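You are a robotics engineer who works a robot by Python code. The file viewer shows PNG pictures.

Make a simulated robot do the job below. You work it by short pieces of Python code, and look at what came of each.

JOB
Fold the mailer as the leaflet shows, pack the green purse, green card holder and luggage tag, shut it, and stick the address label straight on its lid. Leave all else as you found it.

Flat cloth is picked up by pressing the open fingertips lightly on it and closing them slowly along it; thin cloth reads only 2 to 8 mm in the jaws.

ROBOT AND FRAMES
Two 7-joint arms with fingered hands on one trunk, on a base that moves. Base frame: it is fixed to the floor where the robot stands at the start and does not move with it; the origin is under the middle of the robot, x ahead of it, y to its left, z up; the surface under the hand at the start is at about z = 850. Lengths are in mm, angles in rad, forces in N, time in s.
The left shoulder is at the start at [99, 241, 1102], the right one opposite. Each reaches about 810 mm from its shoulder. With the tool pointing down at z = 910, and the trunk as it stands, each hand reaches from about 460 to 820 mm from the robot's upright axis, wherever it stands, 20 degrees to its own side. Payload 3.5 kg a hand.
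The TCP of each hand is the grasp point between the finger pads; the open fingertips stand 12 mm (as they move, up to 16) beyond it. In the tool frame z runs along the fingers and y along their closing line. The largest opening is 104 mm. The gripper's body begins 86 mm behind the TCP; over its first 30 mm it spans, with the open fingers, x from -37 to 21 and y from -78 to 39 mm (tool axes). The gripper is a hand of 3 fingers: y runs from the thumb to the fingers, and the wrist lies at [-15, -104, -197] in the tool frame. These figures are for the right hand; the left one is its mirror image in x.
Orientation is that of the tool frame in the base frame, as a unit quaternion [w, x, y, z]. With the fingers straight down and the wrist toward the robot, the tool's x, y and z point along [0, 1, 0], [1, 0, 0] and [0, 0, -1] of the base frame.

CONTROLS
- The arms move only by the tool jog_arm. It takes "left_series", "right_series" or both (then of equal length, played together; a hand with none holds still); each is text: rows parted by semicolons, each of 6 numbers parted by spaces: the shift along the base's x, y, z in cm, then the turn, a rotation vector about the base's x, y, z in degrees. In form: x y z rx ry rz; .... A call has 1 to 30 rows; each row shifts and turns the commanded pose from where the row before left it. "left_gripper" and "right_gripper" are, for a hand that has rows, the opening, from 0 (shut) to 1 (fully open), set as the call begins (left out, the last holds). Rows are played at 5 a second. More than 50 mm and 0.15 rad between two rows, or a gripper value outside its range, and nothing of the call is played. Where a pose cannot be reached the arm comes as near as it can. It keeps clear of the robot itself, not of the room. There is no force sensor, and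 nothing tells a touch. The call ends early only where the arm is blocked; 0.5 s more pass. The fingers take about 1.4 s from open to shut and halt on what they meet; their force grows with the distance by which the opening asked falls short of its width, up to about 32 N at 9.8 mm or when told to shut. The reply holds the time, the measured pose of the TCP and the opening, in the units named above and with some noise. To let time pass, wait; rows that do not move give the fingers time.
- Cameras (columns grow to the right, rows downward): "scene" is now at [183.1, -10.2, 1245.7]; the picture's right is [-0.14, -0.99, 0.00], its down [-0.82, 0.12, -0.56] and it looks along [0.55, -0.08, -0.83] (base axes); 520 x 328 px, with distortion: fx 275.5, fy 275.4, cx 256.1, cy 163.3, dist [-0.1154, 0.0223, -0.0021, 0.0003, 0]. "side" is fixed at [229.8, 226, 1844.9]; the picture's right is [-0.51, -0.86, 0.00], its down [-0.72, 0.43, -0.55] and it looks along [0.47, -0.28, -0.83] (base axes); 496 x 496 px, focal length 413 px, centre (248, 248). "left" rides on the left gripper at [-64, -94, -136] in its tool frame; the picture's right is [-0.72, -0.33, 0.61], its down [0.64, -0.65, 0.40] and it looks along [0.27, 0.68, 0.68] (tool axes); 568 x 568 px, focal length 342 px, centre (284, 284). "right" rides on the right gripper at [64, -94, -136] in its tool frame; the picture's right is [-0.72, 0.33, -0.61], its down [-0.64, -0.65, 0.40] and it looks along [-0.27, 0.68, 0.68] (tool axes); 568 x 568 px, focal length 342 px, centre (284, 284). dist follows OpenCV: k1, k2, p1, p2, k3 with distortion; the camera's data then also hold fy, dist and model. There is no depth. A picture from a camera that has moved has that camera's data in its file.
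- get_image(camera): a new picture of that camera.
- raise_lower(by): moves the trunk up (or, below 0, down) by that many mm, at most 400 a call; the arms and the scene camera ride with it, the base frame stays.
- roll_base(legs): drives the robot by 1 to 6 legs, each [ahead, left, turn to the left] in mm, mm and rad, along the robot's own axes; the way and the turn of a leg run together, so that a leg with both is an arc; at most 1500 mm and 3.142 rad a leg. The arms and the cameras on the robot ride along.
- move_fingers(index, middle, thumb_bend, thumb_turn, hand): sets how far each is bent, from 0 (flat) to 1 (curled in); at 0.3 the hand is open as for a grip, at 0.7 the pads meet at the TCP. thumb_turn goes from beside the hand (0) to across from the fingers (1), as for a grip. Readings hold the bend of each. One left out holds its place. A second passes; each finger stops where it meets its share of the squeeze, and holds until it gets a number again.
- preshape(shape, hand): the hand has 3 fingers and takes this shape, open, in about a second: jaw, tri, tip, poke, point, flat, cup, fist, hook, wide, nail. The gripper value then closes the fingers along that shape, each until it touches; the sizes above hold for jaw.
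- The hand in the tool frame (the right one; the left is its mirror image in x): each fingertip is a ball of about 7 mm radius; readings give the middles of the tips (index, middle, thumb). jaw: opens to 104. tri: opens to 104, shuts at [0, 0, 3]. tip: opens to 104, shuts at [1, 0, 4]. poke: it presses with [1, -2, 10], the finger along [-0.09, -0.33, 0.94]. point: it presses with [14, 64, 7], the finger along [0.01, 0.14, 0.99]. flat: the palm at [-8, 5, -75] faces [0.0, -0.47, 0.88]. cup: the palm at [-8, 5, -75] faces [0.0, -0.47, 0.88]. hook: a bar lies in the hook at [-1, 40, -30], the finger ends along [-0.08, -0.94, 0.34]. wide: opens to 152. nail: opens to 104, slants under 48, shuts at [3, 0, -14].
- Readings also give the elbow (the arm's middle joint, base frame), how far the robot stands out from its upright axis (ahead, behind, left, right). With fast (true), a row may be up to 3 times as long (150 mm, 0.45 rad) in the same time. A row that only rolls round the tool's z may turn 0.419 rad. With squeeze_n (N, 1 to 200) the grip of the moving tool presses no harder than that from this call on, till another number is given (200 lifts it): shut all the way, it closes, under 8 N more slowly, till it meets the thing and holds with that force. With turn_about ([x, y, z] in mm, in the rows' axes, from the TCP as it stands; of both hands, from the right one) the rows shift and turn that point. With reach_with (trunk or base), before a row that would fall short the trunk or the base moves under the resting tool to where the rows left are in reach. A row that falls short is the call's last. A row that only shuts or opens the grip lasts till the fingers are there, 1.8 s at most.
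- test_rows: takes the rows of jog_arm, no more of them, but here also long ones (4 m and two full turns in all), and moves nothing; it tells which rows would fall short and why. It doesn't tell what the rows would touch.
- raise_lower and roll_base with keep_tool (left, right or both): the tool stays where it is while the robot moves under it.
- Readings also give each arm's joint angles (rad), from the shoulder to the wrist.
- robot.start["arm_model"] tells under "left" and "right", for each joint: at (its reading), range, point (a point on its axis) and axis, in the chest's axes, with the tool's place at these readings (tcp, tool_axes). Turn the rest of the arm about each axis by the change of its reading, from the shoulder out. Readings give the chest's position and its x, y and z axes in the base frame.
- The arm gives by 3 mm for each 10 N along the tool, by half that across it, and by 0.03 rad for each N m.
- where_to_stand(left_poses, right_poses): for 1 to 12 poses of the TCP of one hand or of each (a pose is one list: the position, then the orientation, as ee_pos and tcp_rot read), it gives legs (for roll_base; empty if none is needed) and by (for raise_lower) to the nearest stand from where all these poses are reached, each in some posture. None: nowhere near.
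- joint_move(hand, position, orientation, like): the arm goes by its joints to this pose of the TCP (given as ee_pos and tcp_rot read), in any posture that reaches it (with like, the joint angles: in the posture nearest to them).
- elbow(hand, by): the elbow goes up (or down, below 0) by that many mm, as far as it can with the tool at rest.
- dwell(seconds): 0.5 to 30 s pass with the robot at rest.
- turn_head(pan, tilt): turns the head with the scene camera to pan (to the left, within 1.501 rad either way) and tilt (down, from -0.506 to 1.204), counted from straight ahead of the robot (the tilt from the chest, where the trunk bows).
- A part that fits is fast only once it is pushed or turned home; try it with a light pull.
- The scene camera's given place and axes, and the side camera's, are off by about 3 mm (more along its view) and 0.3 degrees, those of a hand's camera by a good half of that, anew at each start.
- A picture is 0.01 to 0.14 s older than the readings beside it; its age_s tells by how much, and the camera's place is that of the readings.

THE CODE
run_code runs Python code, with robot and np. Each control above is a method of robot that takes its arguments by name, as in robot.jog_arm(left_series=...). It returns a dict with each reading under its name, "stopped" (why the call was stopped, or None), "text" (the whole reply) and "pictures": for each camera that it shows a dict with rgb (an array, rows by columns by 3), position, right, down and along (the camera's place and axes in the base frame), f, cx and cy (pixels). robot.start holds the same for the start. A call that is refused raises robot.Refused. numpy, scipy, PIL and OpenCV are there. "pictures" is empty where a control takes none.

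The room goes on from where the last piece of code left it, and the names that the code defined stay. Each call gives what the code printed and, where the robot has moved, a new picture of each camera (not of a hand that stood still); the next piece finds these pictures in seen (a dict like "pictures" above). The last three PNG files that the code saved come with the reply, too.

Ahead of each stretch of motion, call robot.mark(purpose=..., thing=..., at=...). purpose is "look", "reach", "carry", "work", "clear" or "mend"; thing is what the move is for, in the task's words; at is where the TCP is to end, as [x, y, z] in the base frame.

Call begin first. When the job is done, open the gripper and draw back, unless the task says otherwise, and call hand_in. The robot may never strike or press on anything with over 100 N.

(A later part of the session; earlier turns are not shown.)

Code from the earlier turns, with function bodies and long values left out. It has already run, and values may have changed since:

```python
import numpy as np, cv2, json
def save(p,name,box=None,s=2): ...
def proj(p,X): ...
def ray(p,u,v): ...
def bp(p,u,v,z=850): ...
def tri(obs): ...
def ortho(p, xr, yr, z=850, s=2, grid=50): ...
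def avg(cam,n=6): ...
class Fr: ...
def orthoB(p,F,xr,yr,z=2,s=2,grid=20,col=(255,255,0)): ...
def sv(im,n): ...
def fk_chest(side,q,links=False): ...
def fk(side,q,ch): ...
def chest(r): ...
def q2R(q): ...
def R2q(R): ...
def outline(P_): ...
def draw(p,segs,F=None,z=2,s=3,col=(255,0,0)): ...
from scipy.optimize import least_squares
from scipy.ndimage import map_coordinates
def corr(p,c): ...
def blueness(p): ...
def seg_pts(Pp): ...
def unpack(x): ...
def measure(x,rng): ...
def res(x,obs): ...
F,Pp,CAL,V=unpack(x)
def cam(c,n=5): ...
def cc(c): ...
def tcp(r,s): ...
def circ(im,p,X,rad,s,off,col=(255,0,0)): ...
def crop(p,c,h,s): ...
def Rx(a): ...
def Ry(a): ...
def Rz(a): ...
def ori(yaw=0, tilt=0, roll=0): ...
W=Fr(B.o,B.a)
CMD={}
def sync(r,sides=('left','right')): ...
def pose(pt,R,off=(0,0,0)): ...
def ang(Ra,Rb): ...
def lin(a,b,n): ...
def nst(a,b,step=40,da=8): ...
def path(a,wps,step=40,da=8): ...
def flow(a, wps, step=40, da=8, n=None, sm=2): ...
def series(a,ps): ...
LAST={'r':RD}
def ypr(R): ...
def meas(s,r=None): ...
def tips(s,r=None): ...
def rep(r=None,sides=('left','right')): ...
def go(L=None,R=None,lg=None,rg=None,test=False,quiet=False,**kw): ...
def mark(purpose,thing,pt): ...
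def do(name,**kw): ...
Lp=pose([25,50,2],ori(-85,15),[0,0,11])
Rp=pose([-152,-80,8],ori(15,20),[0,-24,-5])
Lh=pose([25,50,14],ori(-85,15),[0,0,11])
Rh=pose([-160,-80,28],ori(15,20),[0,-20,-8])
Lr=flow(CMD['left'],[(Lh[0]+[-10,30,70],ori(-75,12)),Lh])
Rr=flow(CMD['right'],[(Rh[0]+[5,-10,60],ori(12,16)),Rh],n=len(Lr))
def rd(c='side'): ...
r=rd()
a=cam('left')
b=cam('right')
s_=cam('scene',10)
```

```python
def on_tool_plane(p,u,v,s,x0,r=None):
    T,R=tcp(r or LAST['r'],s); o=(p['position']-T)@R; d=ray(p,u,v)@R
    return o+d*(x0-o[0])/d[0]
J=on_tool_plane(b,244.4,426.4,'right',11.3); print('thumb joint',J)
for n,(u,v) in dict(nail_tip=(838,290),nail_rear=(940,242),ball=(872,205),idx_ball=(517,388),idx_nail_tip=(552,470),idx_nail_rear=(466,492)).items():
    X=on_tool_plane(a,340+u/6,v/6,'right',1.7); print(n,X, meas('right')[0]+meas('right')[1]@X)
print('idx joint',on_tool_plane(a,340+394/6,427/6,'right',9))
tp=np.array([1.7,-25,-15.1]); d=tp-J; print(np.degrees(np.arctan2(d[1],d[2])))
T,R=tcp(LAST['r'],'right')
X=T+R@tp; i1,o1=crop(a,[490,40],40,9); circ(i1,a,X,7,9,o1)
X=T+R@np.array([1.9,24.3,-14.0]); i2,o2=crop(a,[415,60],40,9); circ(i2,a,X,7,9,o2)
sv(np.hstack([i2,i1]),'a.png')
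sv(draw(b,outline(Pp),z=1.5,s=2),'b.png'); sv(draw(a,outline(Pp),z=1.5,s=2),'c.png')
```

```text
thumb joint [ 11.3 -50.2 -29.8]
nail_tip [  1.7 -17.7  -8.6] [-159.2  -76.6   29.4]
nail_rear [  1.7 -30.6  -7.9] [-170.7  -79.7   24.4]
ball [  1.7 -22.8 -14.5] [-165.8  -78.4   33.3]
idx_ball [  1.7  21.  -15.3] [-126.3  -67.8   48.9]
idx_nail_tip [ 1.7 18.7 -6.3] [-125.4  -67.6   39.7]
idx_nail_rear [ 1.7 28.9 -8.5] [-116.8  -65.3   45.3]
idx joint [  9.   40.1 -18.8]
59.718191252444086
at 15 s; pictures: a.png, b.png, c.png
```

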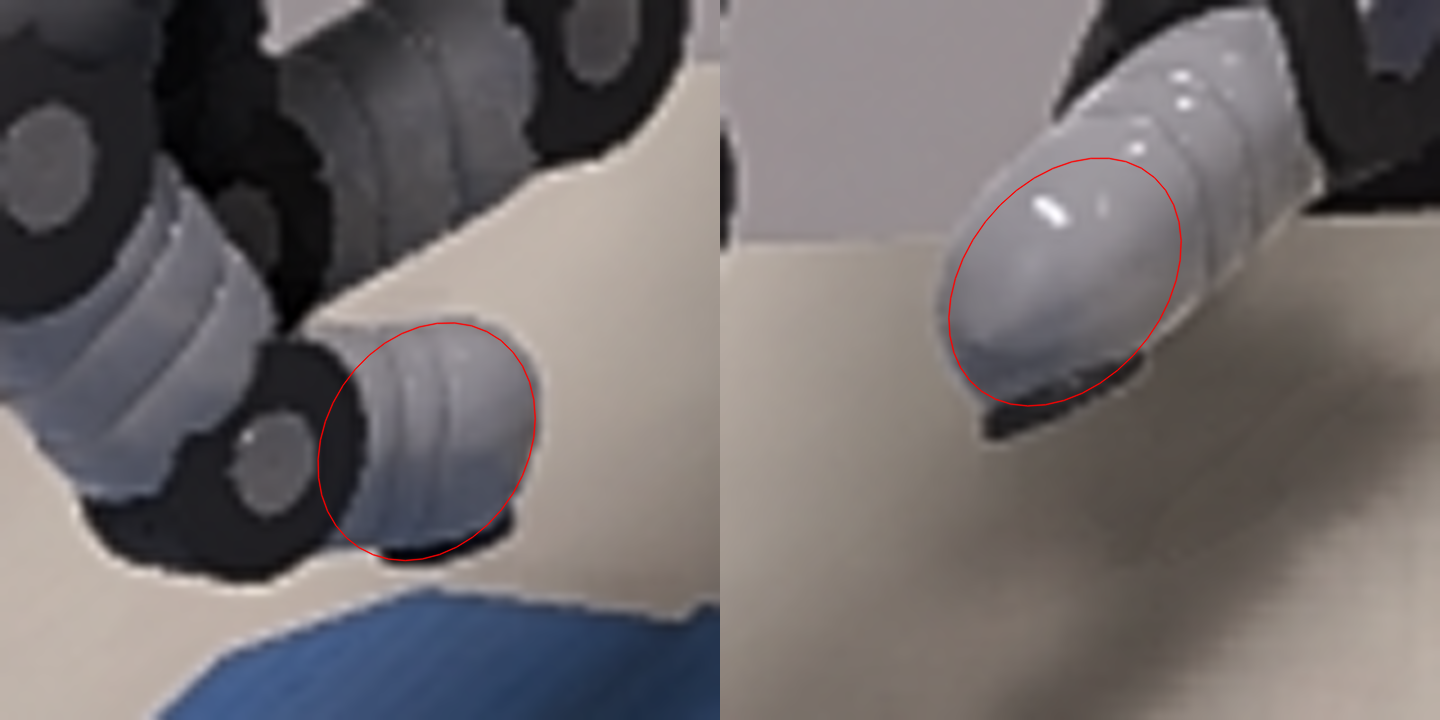

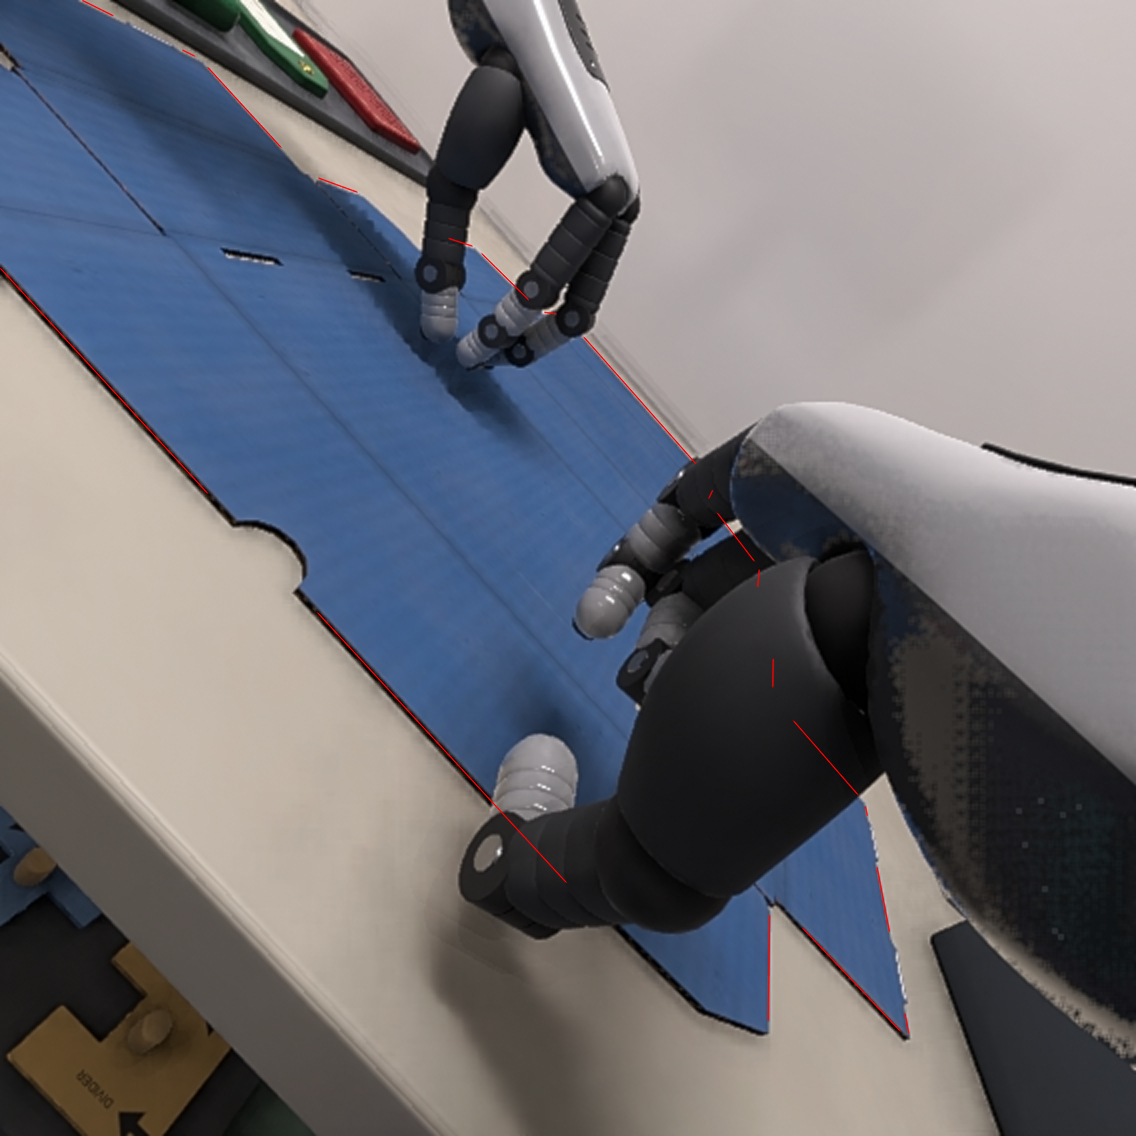

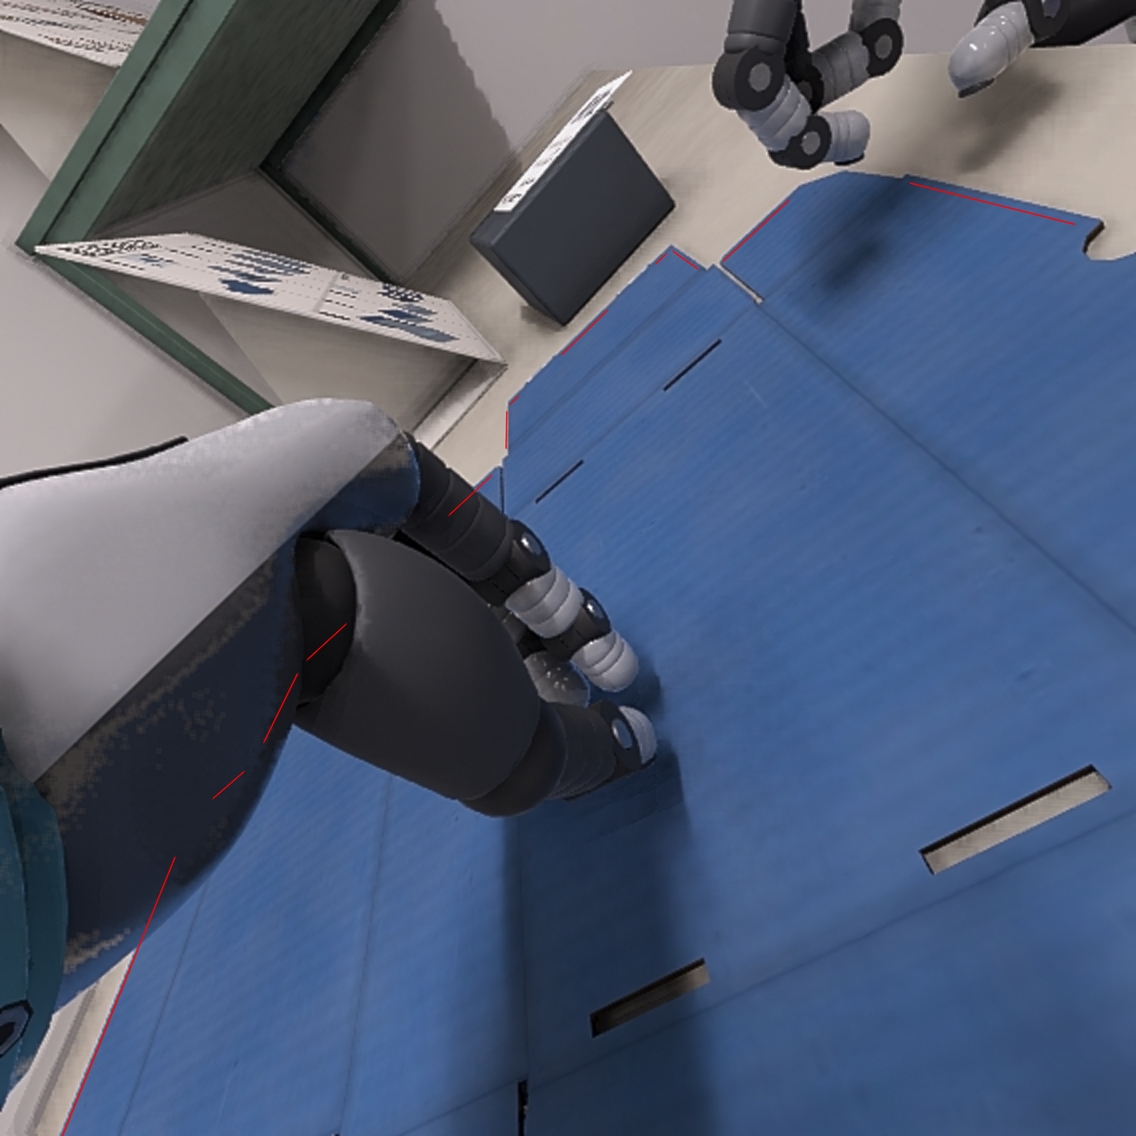

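```python
TH=np.array([1.7,-25,-15.1])
mark('reach','mailer front wall',[-135,-74,-7])
Rg=ori(12,6)
Lr=path(CMD['left'],[(CMD['left'][0]+[0,0,-12],CMD['left'][1],6),(CMD['left'][0]+[0,0,-18],CMD['left'][1],2)])
Rr=path(CMD['right'],[(*pose([-160,-80,13],Rg,TH),8),(*pose([-160,-80,6.5],Rg,TH),2.5)])
r=go(L=Lr,R=Rr)
print(r['right_fingertips'],r['left_fingertips'])
a=cam('left'); save(a,'a.png',(340,0,568,130),6)
```

```text
left T [24.  52.9 13.9] ypr [-85.   15.4   0.3] err [-0.8  0.1  7.3] aerr [-0.4 -0.3 -0. ] gap 0.0 bend [0.72, 0.72, 0.74, 1.0]
   tips [[17.9, 52.3, 10.7], [37.5, 52.8, 12.3], [26.8, 52.1, 14.8]] q [1.033, 0.333, -0.922, 1.042, 1.677, -1.101, -1.196]
right T [-134.4  -74.8   -4.2] ypr [12.   5.9  0.1] err [-0.6  1.4  1.7] aerr [0.  0.1 0. ] gap 33.6 bend [0.68, 0.93, 0.5, 1.0]
   tips [[-112.5, -68.2, 12.2], [-140.7, -85.7, 42.2], [-160.6, -78.6, 8.2]] q [0.948, 0.644, -1.525, 2.225, 0.122, -1.443, 1.386]
[[1.9, 24.3, -14.0], [-9.3, -3.6, -47.0], [1.7, -25.0, -15.1]] [[-6.1, -0.8, 3.1], [13.4, 0.8, 1.9], [2.7, 1.3, -0.6]]
at 17 s; pictures: scene, right, left, side, a.png
```

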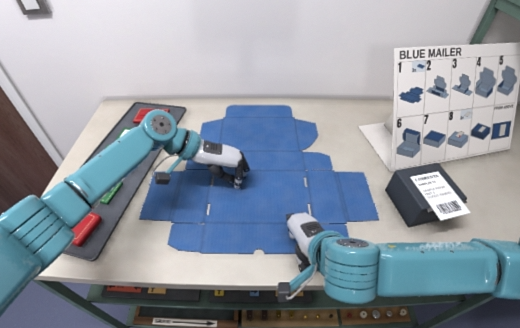

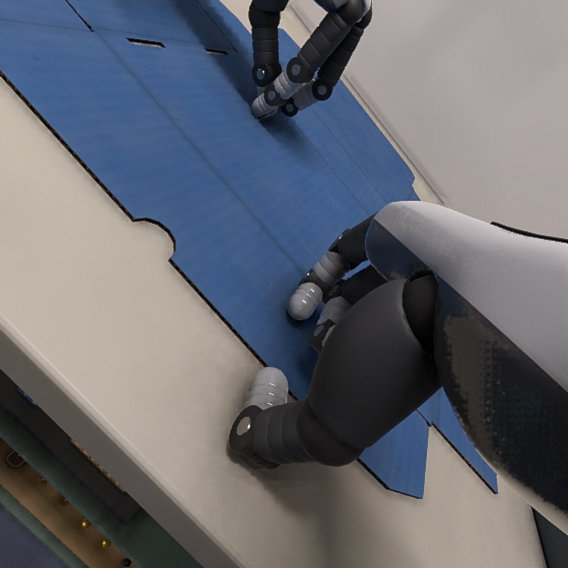

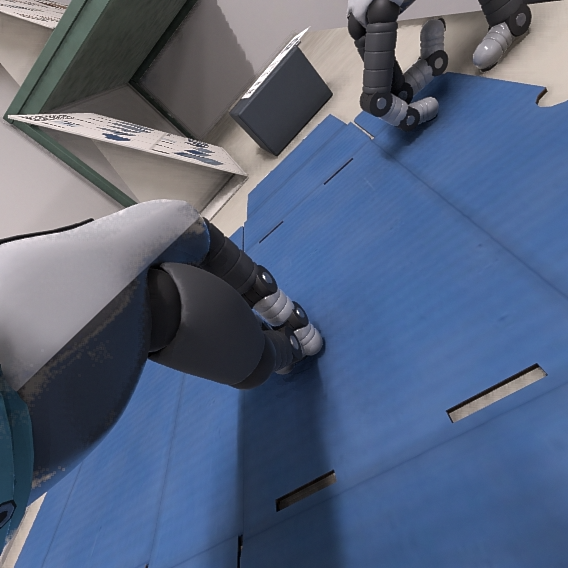

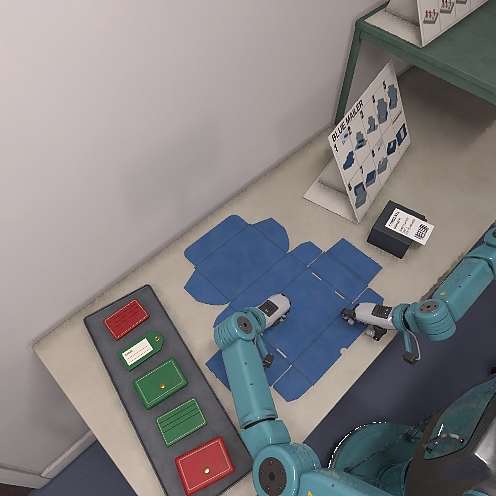

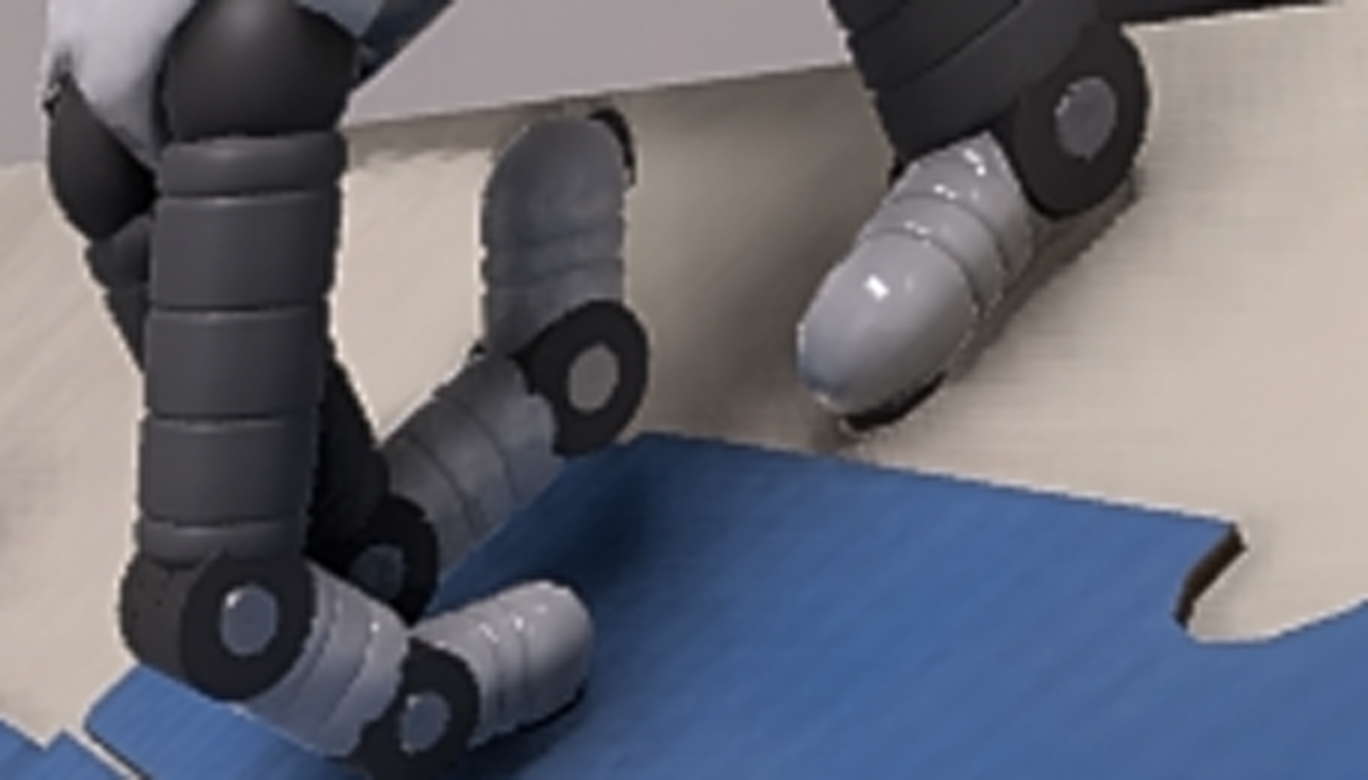

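```python
mark('work','mailer front wall',CMD['right'][0]+[8.5,0,0])
r=go(R=path(CMD['right'],[(CMD['right'][0]+[8.5,0,0],Rg,2.2)]))
print(r['right_fingertips'])
a=cam('left'); save(a,'a.png',(400,0,568,130),7)
b=cam('right'); sv(draw(b,outline(Pp),z=1.8,s=2),'b.png')
```

```text
right T [-126.9  -75.5   -3.9] ypr [11.9  5.7  0.2] err [-1.6  0.7  2. ] aerr [ 0.1  0.3 -0.1] gap 35.0 bend [0.68, 0.93, 0.46, 1.0]
   tips [[-105.0, -69.0, 12.5], [-133.0, -86.4, 42.5], [-154.7, -80.5, 7.9]] q [0.956, 0.641, -1.515, 2.204, 0.143, -1.428, 1.372]
[[1.9, 24.3, -14.0], [-9.3, -3.6, -47.0], [0.8, -26.9, -14.5]]
at 18 s; pictures: scene, right, side, a.png, b.png
```

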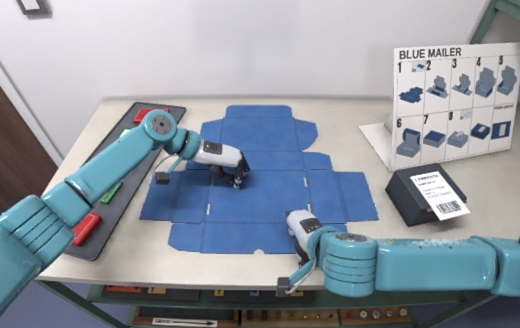

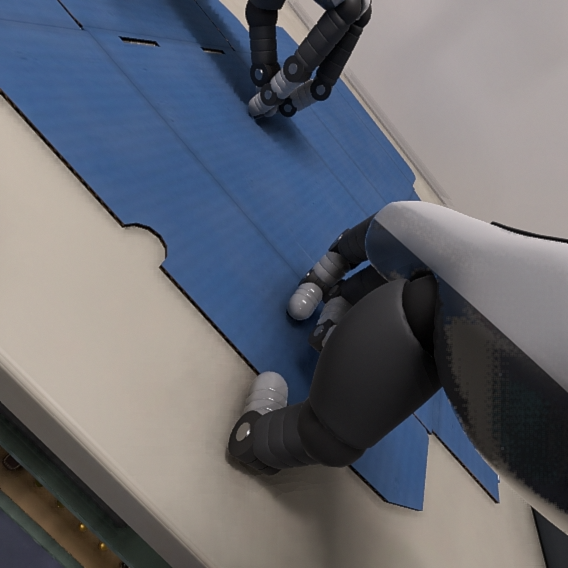

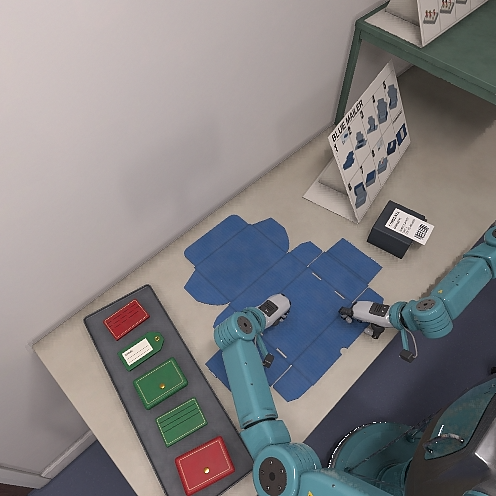

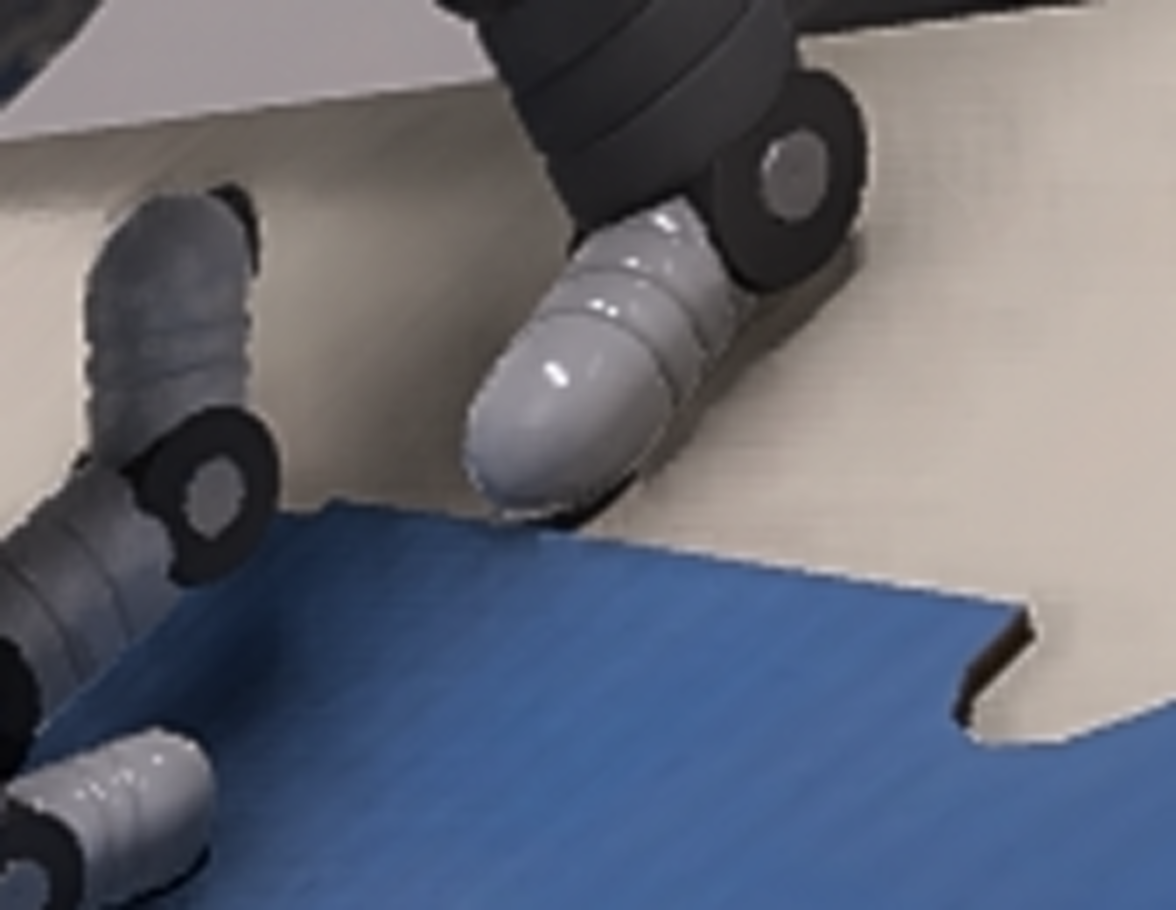

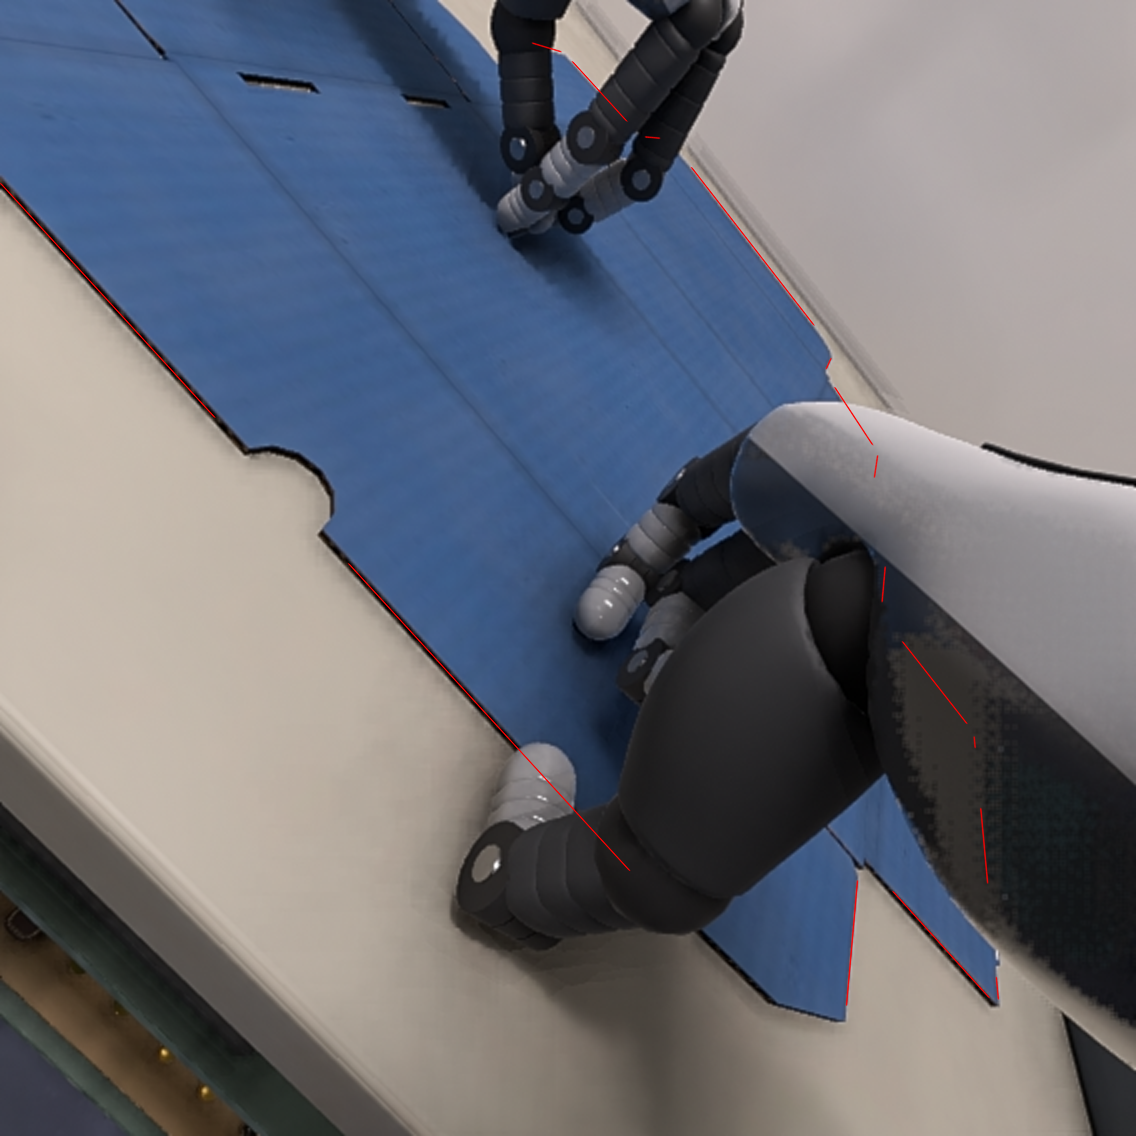

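```python
mark('work','mailer front wall',CMD['right'][0]+[4,0,14])
c0=CMD['right'][0].copy()
r=go(R=[(c0+[1.2,0,0],Rg),(c0+[2.4,0,0],Rg)])
print(r['right_fingertips'])
a=cam('left'); save(a,'a.png',(400,0,568,130),7)
```

```text
right T [-124.7  -75.3   -4. ] ypr [12.   5.7  0. ] err [-1.8  0.9  1.9] aerr [-0.   0.3  0. ] gap 34.7 bend [0.68, 0.93, 0.46, 1.0]
   tips [[-102.8, -68.7, 12.3], [-130.8, -86.1, 42.4], [-151.2, -80.0, 8.7]] q [0.96, 0.639, -1.511, 2.197, 0.15, -1.422, 1.368]
[[1.9, 24.3, -14.0], [-9.3, -3.6, -47.0], [0.9, -25.5, -15.3]]
at 19 s; pictures: scene, side, a.png
```

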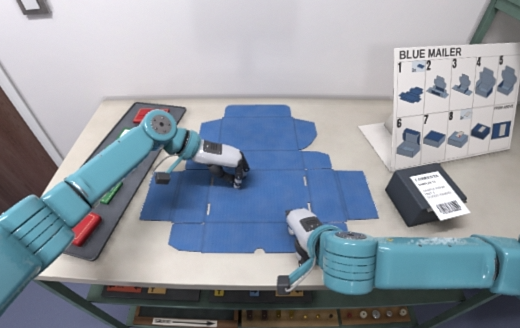

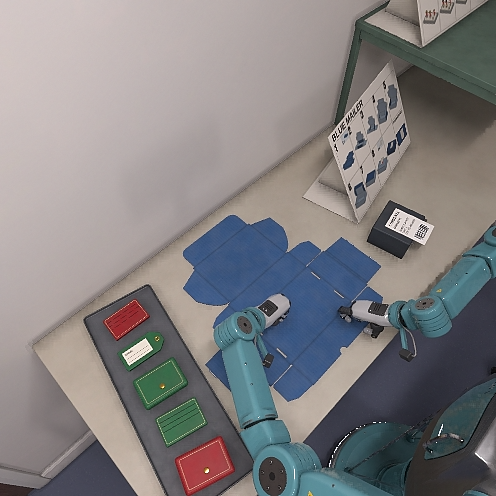

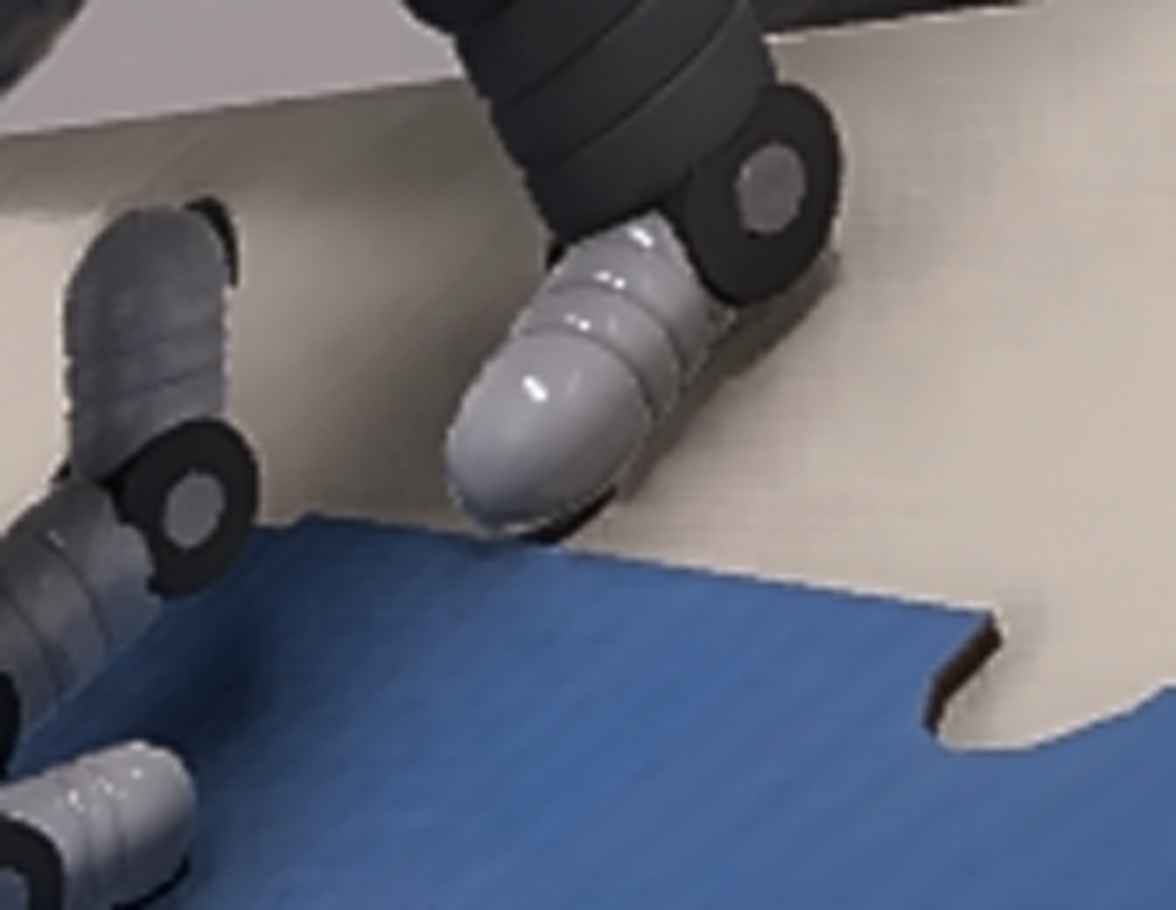

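```python
c0=CMD['right'][0].copy()
mark('work','mailer front wall',c0+[4,0,22])
Rr=[(c0+[71*(1-np.cos(np.radians(t)))+0.3,0,71*np.sin(np.radians(t))+1.5],Rg) for t in (2,5,9,13,17)]
r=go(R=Rr)
print(r['right_fingertips'])
a=cam('left'); save(a,'a.png',(400,0,568,130),7)
```

```text
right T [-118.8  -74.5   16.9] ypr [12.   6.   0.1] err [0.6 1.7 0.5] aerr [0.1 0.  0. ] gap 33.6 bend [0.68, 0.93, 0.5, 1.0]
   tips [[-97.0, -67.9, 33.4], [-125.2, -85.4, 63.2], [-144.6, -77.7, 29.7]] q [1.011, 0.642, -1.494, 2.234, 0.206, -1.459, 1.363]
[[1.9, 24.3, -14.0], [-9.3, -3.6, -47.0], [2.2, -24.4, -15.4]]
at 21 s; pictures: scene, right, side, a.png
```

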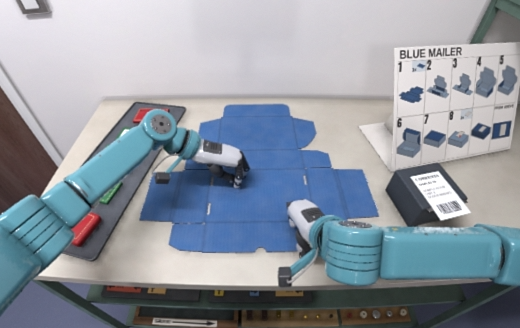

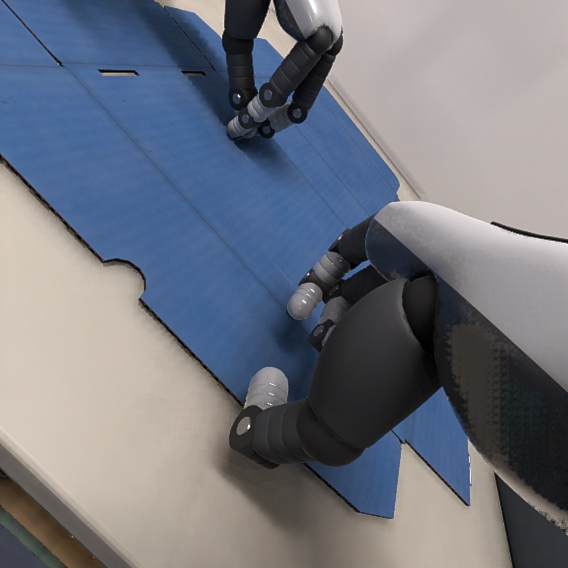

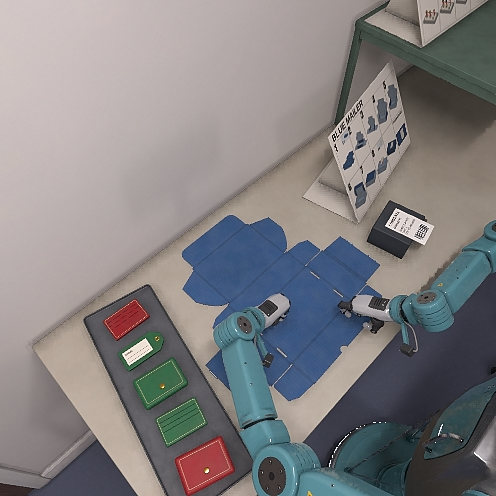

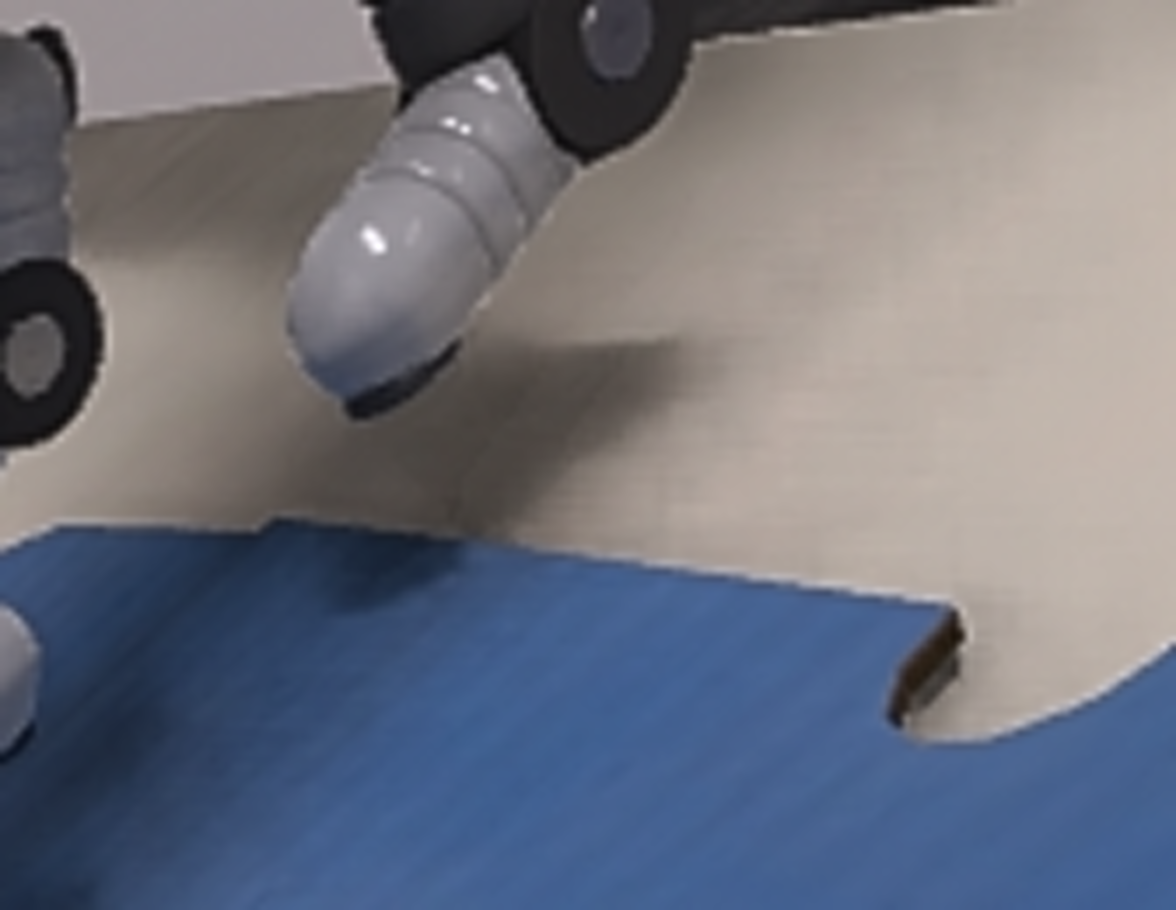

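```python
ST=dict(x=0,y=0,a=0,z=1.0,F=0,K=0,FL=0,FR=0,KL=0,KR=0,lid=0,tuck=0,lL=0,lR=0,oL=0,sL=0,iL=0,oR=0,sR=0,iR=0,pit=0,rol=0)
def H(R=np.eye(3),t=(0,0,0)):
    M=np.eye(4); M[:3,:3]=R; M[:3,3]=t; return M
def hinge(o,dirdeg,a):
    # child frame: x runs away from the hinge, z = inner face; a>0 folds inward
    return H(Rz(dirdeg),[o[0],o[1],0])@H(Ry(-a))
WD,HW,LW,LS=76.7,71,118.5,121
def panels(s):
    M={}; M['base']=H(Rz(s['a'])@Ry(s['pit'])@Rx(s['rol']),[s['x'],s['y'],s['z']])
    M['F']=M['base']@hinge((-WD,0),180,s['F']); M['K']=M['base']@hinge((WD,0),0,s['K'])
    M['FL']=M['F']@hinge((0,-LW),-90,s['FL']); M['FR']=M['F']@hinge((0,LW),90,s['FR'])
    M['KL']=M['K']@hinge((0,LW),90,s['KL']); M['KR']=M['K']@hinge((0,-LW),-90,s['KR'])
    M['lid']=M['K']@hinge((70.8,0),0,s['lid']); M['tuck']=M['lid']@hinge((150,0),0,s['tuck'])
    M['lL']=M['lid']@hinge((0,109.5),90,s['lL']); M['lR']=M['lid']@hinge((0,-109.5),-90,s['lR'])
    for k,sg in(('L',1),('R',-1)):
        M['o'+k]=M['base']@hinge((0,sg*LS),sg*90,s['o'+k]); M['s'+k]=M['o'+k]@hinge((72,0),0,s['s'+k]); M['i'+k]=M['s'+k]@hinge((7,0),0,s['i'+k])
    return M
def mir(p): return [(x,-y) for x,y in p]
ear=[(0,2.8),(68,3.5),(71.7,7),(71.7,53.5),(46.5,65.5),(0,69.5)]
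flap=[(0,2.5),(12,5),(25,12),(40,27),(53,47),(62.2,67),(62.2,122.5),(0,143.5)]
POLY={'base':[(-WD,-LS),(WD,-LS),(WD,LS),(-WD,LS)],
 'F':[(0,-LW),(HW,-LW),(HW,-11),(64,-9),(60.5,0),(64,9),(HW,11),(HW,LW),(0,LW)],'K':[(0,-LW),(70.8,-LW),(70.8,LW),(0,LW)],
 'FL':ear,'FR':mir(ear),'KL':mir(ear),'KR':ear,'lid':[(0,-109.5),(150,-109.5),(150,109.5),(0,109.5)],
 'tuck':[(0,-105),(45,-105),(59.5,-99),(65.3,-85),(65.3,85),(59.5,99),(45,105),(0,105)],'lL':mir(flap),'lR':flap}
for k in 'LR':
    POLY['o'+k]=[(0,-77.8),(72,-77.8),(72,77.8),(0,77.8)]; POLY['s'+k]=[(0,-74.5),(7,-74.5),(7,74.5),(0,74.5)]; POLY['i'+k]=[(0,-74.3),(68,-71.5),(68,71.5),(0,74.3)]
def pp(s,k,x,y,z=0): return (panels(s)[k]@np.array([x,y,z,1.]))[:3]
def wire(s,ks=None):
    M=panels(s); segs=[]
    for k in (ks or POLY):
        V=np.array([(M[k]@np.array([x,y,0,1.]))[:3] for x,y in POLY[k]])
        segs+=[(V[i],V[(i+1)%len(V)]) for i in range(len(V))]
    return segs
def show(p,s,name,ks=None,sc=2,box=None):
    im=draw(p,wire(s,ks),W,s=sc)
    if box: im=im[box[1]*sc:box[3]*sc,box[0]*sc:box[2]*sc]
    if name: sv(im,name)
    return im
def edge_samples(s,ks,stp=7):
    M=panels(s); out=[]
    for k in ks:
        V=np.array(POLY[k],float)
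        for i in range(len(V)):
            a,b=V[i],V[(i+1)%len(V)]; l=np.linalg.norm(b-a)
            if l<15: continue
            for t in np.linspace(4/l,1-4/l,max(2,int(l/stp))): out.append((k,a+(b-a)*t,(b-a)/l))
    return out
def fit(s,free,pics,ks=None,rngs=(7,4,3),verbose=True):
    # silhouette fit: blue board against anything light
    s=dict(s); ks=ks or list(POLY); sm=edge_samples(s,ks)
    K=np.array([list(POLY).index(q[0]) for q in sm]); Pl=np.array([[*q[1],0,1] for q in sm]); Tl=np.array([[*q[2],0,0] for q in sm])
    def pts(s):
        M=panels(s); MM=np.array([M[k] for k in POLY])[K]
        return np.einsum('nij,nj->ni',MM,Pl)[:,:3],np.einsum('nij,nj->ni',MM,Tl)[:,:3]
    x0=np.array([s[k] for k in free],float); x=x0.copy()
    for rng in rngs:
        s.update(zip(free,x)); X,Tn=pts(s); obs=[]
        for vi,q in enumerate(pics):
            uv=proj(q,W.w(X)); t=proj(q,W.w(X+Tn))-uv; t/=np.linalg.norm(t,axis=1)[:,None]+1e-9; n=np.c_[-t[:,1],t[:,0]]
            im=q['rgb'].astype(float); bl=im[...,2]-im[...,0]; gb=im[...,2]-im[...,1]; lum=im[...,0]; h,w=bl.shape
            dep=(W.w(X)-q['position'])@q['along']
            ss=np.arange(-rng,rng+.01,0.25)
            for i in range(len(X)):
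                if not(8<uv[i,0]<w-8 and 8<uv[i,1]<h-8) or dep[i]<30: continue
                U=uv[i]+ss[:,None]*n[i]-0.5; cd=[U[:,1],U[:,0]]
                pb=map_coordinates(bl,cd,order=1); pg=map_coordinates(gb,cd,order=1); pl_=map_coordinates(lum,cd,order=1)
                if not((pb[0]>25 and pg[0]>14 and pb[-1]<8 and pl_[-1]>95)or(pb[-1]>25 and pg[-1]>14 and pb[0]<8 and pl_[0]>95)): continue
                m=(pl_[0]+pl_[-1])/2; k=np.where((pl_[:-1]-m)*(pl_[1:]-m)<=0)[0]
                if len(k)!=1: continue
                k=k[0]; d=ss[k]+0.25*(m-pl_[k])/(pl_[k+1]-pl_[k]+1e-9)
                obs.append((vi,i,*(uv[i]+d*n[i]),*n[i]))
        obs=np.array(obs)
        def rs(x):
            t=dict(s); t.update(zip(free,x)); X,_=pts(t); out=[]
            for vi,q in enumerate(pics):
                o=obs[obs[:,0]==vi]; uv=proj(q,W.w(X[o[:,1].astype(int)])); out.append(((uv-o[:,2:4])*o[:,4:6]).sum(1)/0.7)
            out.append((x-x0)/15); return np.concatenate(out)
        so=least_squares(rs,x,loss='cauchy'); x=so.x
    s.update(zip(free,x)); sd=np.sqrt(np.diag(np.linalg.inv(so.jac.T@so.jac+1e-9*np.eye(len(x)))))
    if verbose: print(len(obs),'medres',round(float(np.median(np.abs(so.fun[:len(obs)]))*0.7),2),{k:f'{s[k]:.1f}+-{e:.1f}' for k,e in zip(free,sd)})
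    return s
def allcams(n=4): return {c:cam(c,n) for c in('scene','side','left','right')}
C=allcams()
ST=fit(dict(ST,a=2),['x','y','a','F'],[C['scene'],C['side']])
ST=fit(ST,['x','y','a','F'],list(C.values()))
show(C['right'],ST,'a.png'); show(C['left'],ST,'b.png'); show(C['scene'],ST,'c.png',sc=4,box=(120,80,420,280))
```

```text
458 medres 0.12 {'x': '3.4+-0.2', 'y': '-0.3+-0.2', 'a': '1.3+-0.0', 'F': '-0.1+-0.6'}
602 medres 0.24 {'x': '2.8+-0.1', 'y': '-0.4+-0.2', 'a': '1.2+-0.0', 'F': '2.6+-0.2'}
at 21 s; pictures: a.png, b.png, c.png
```

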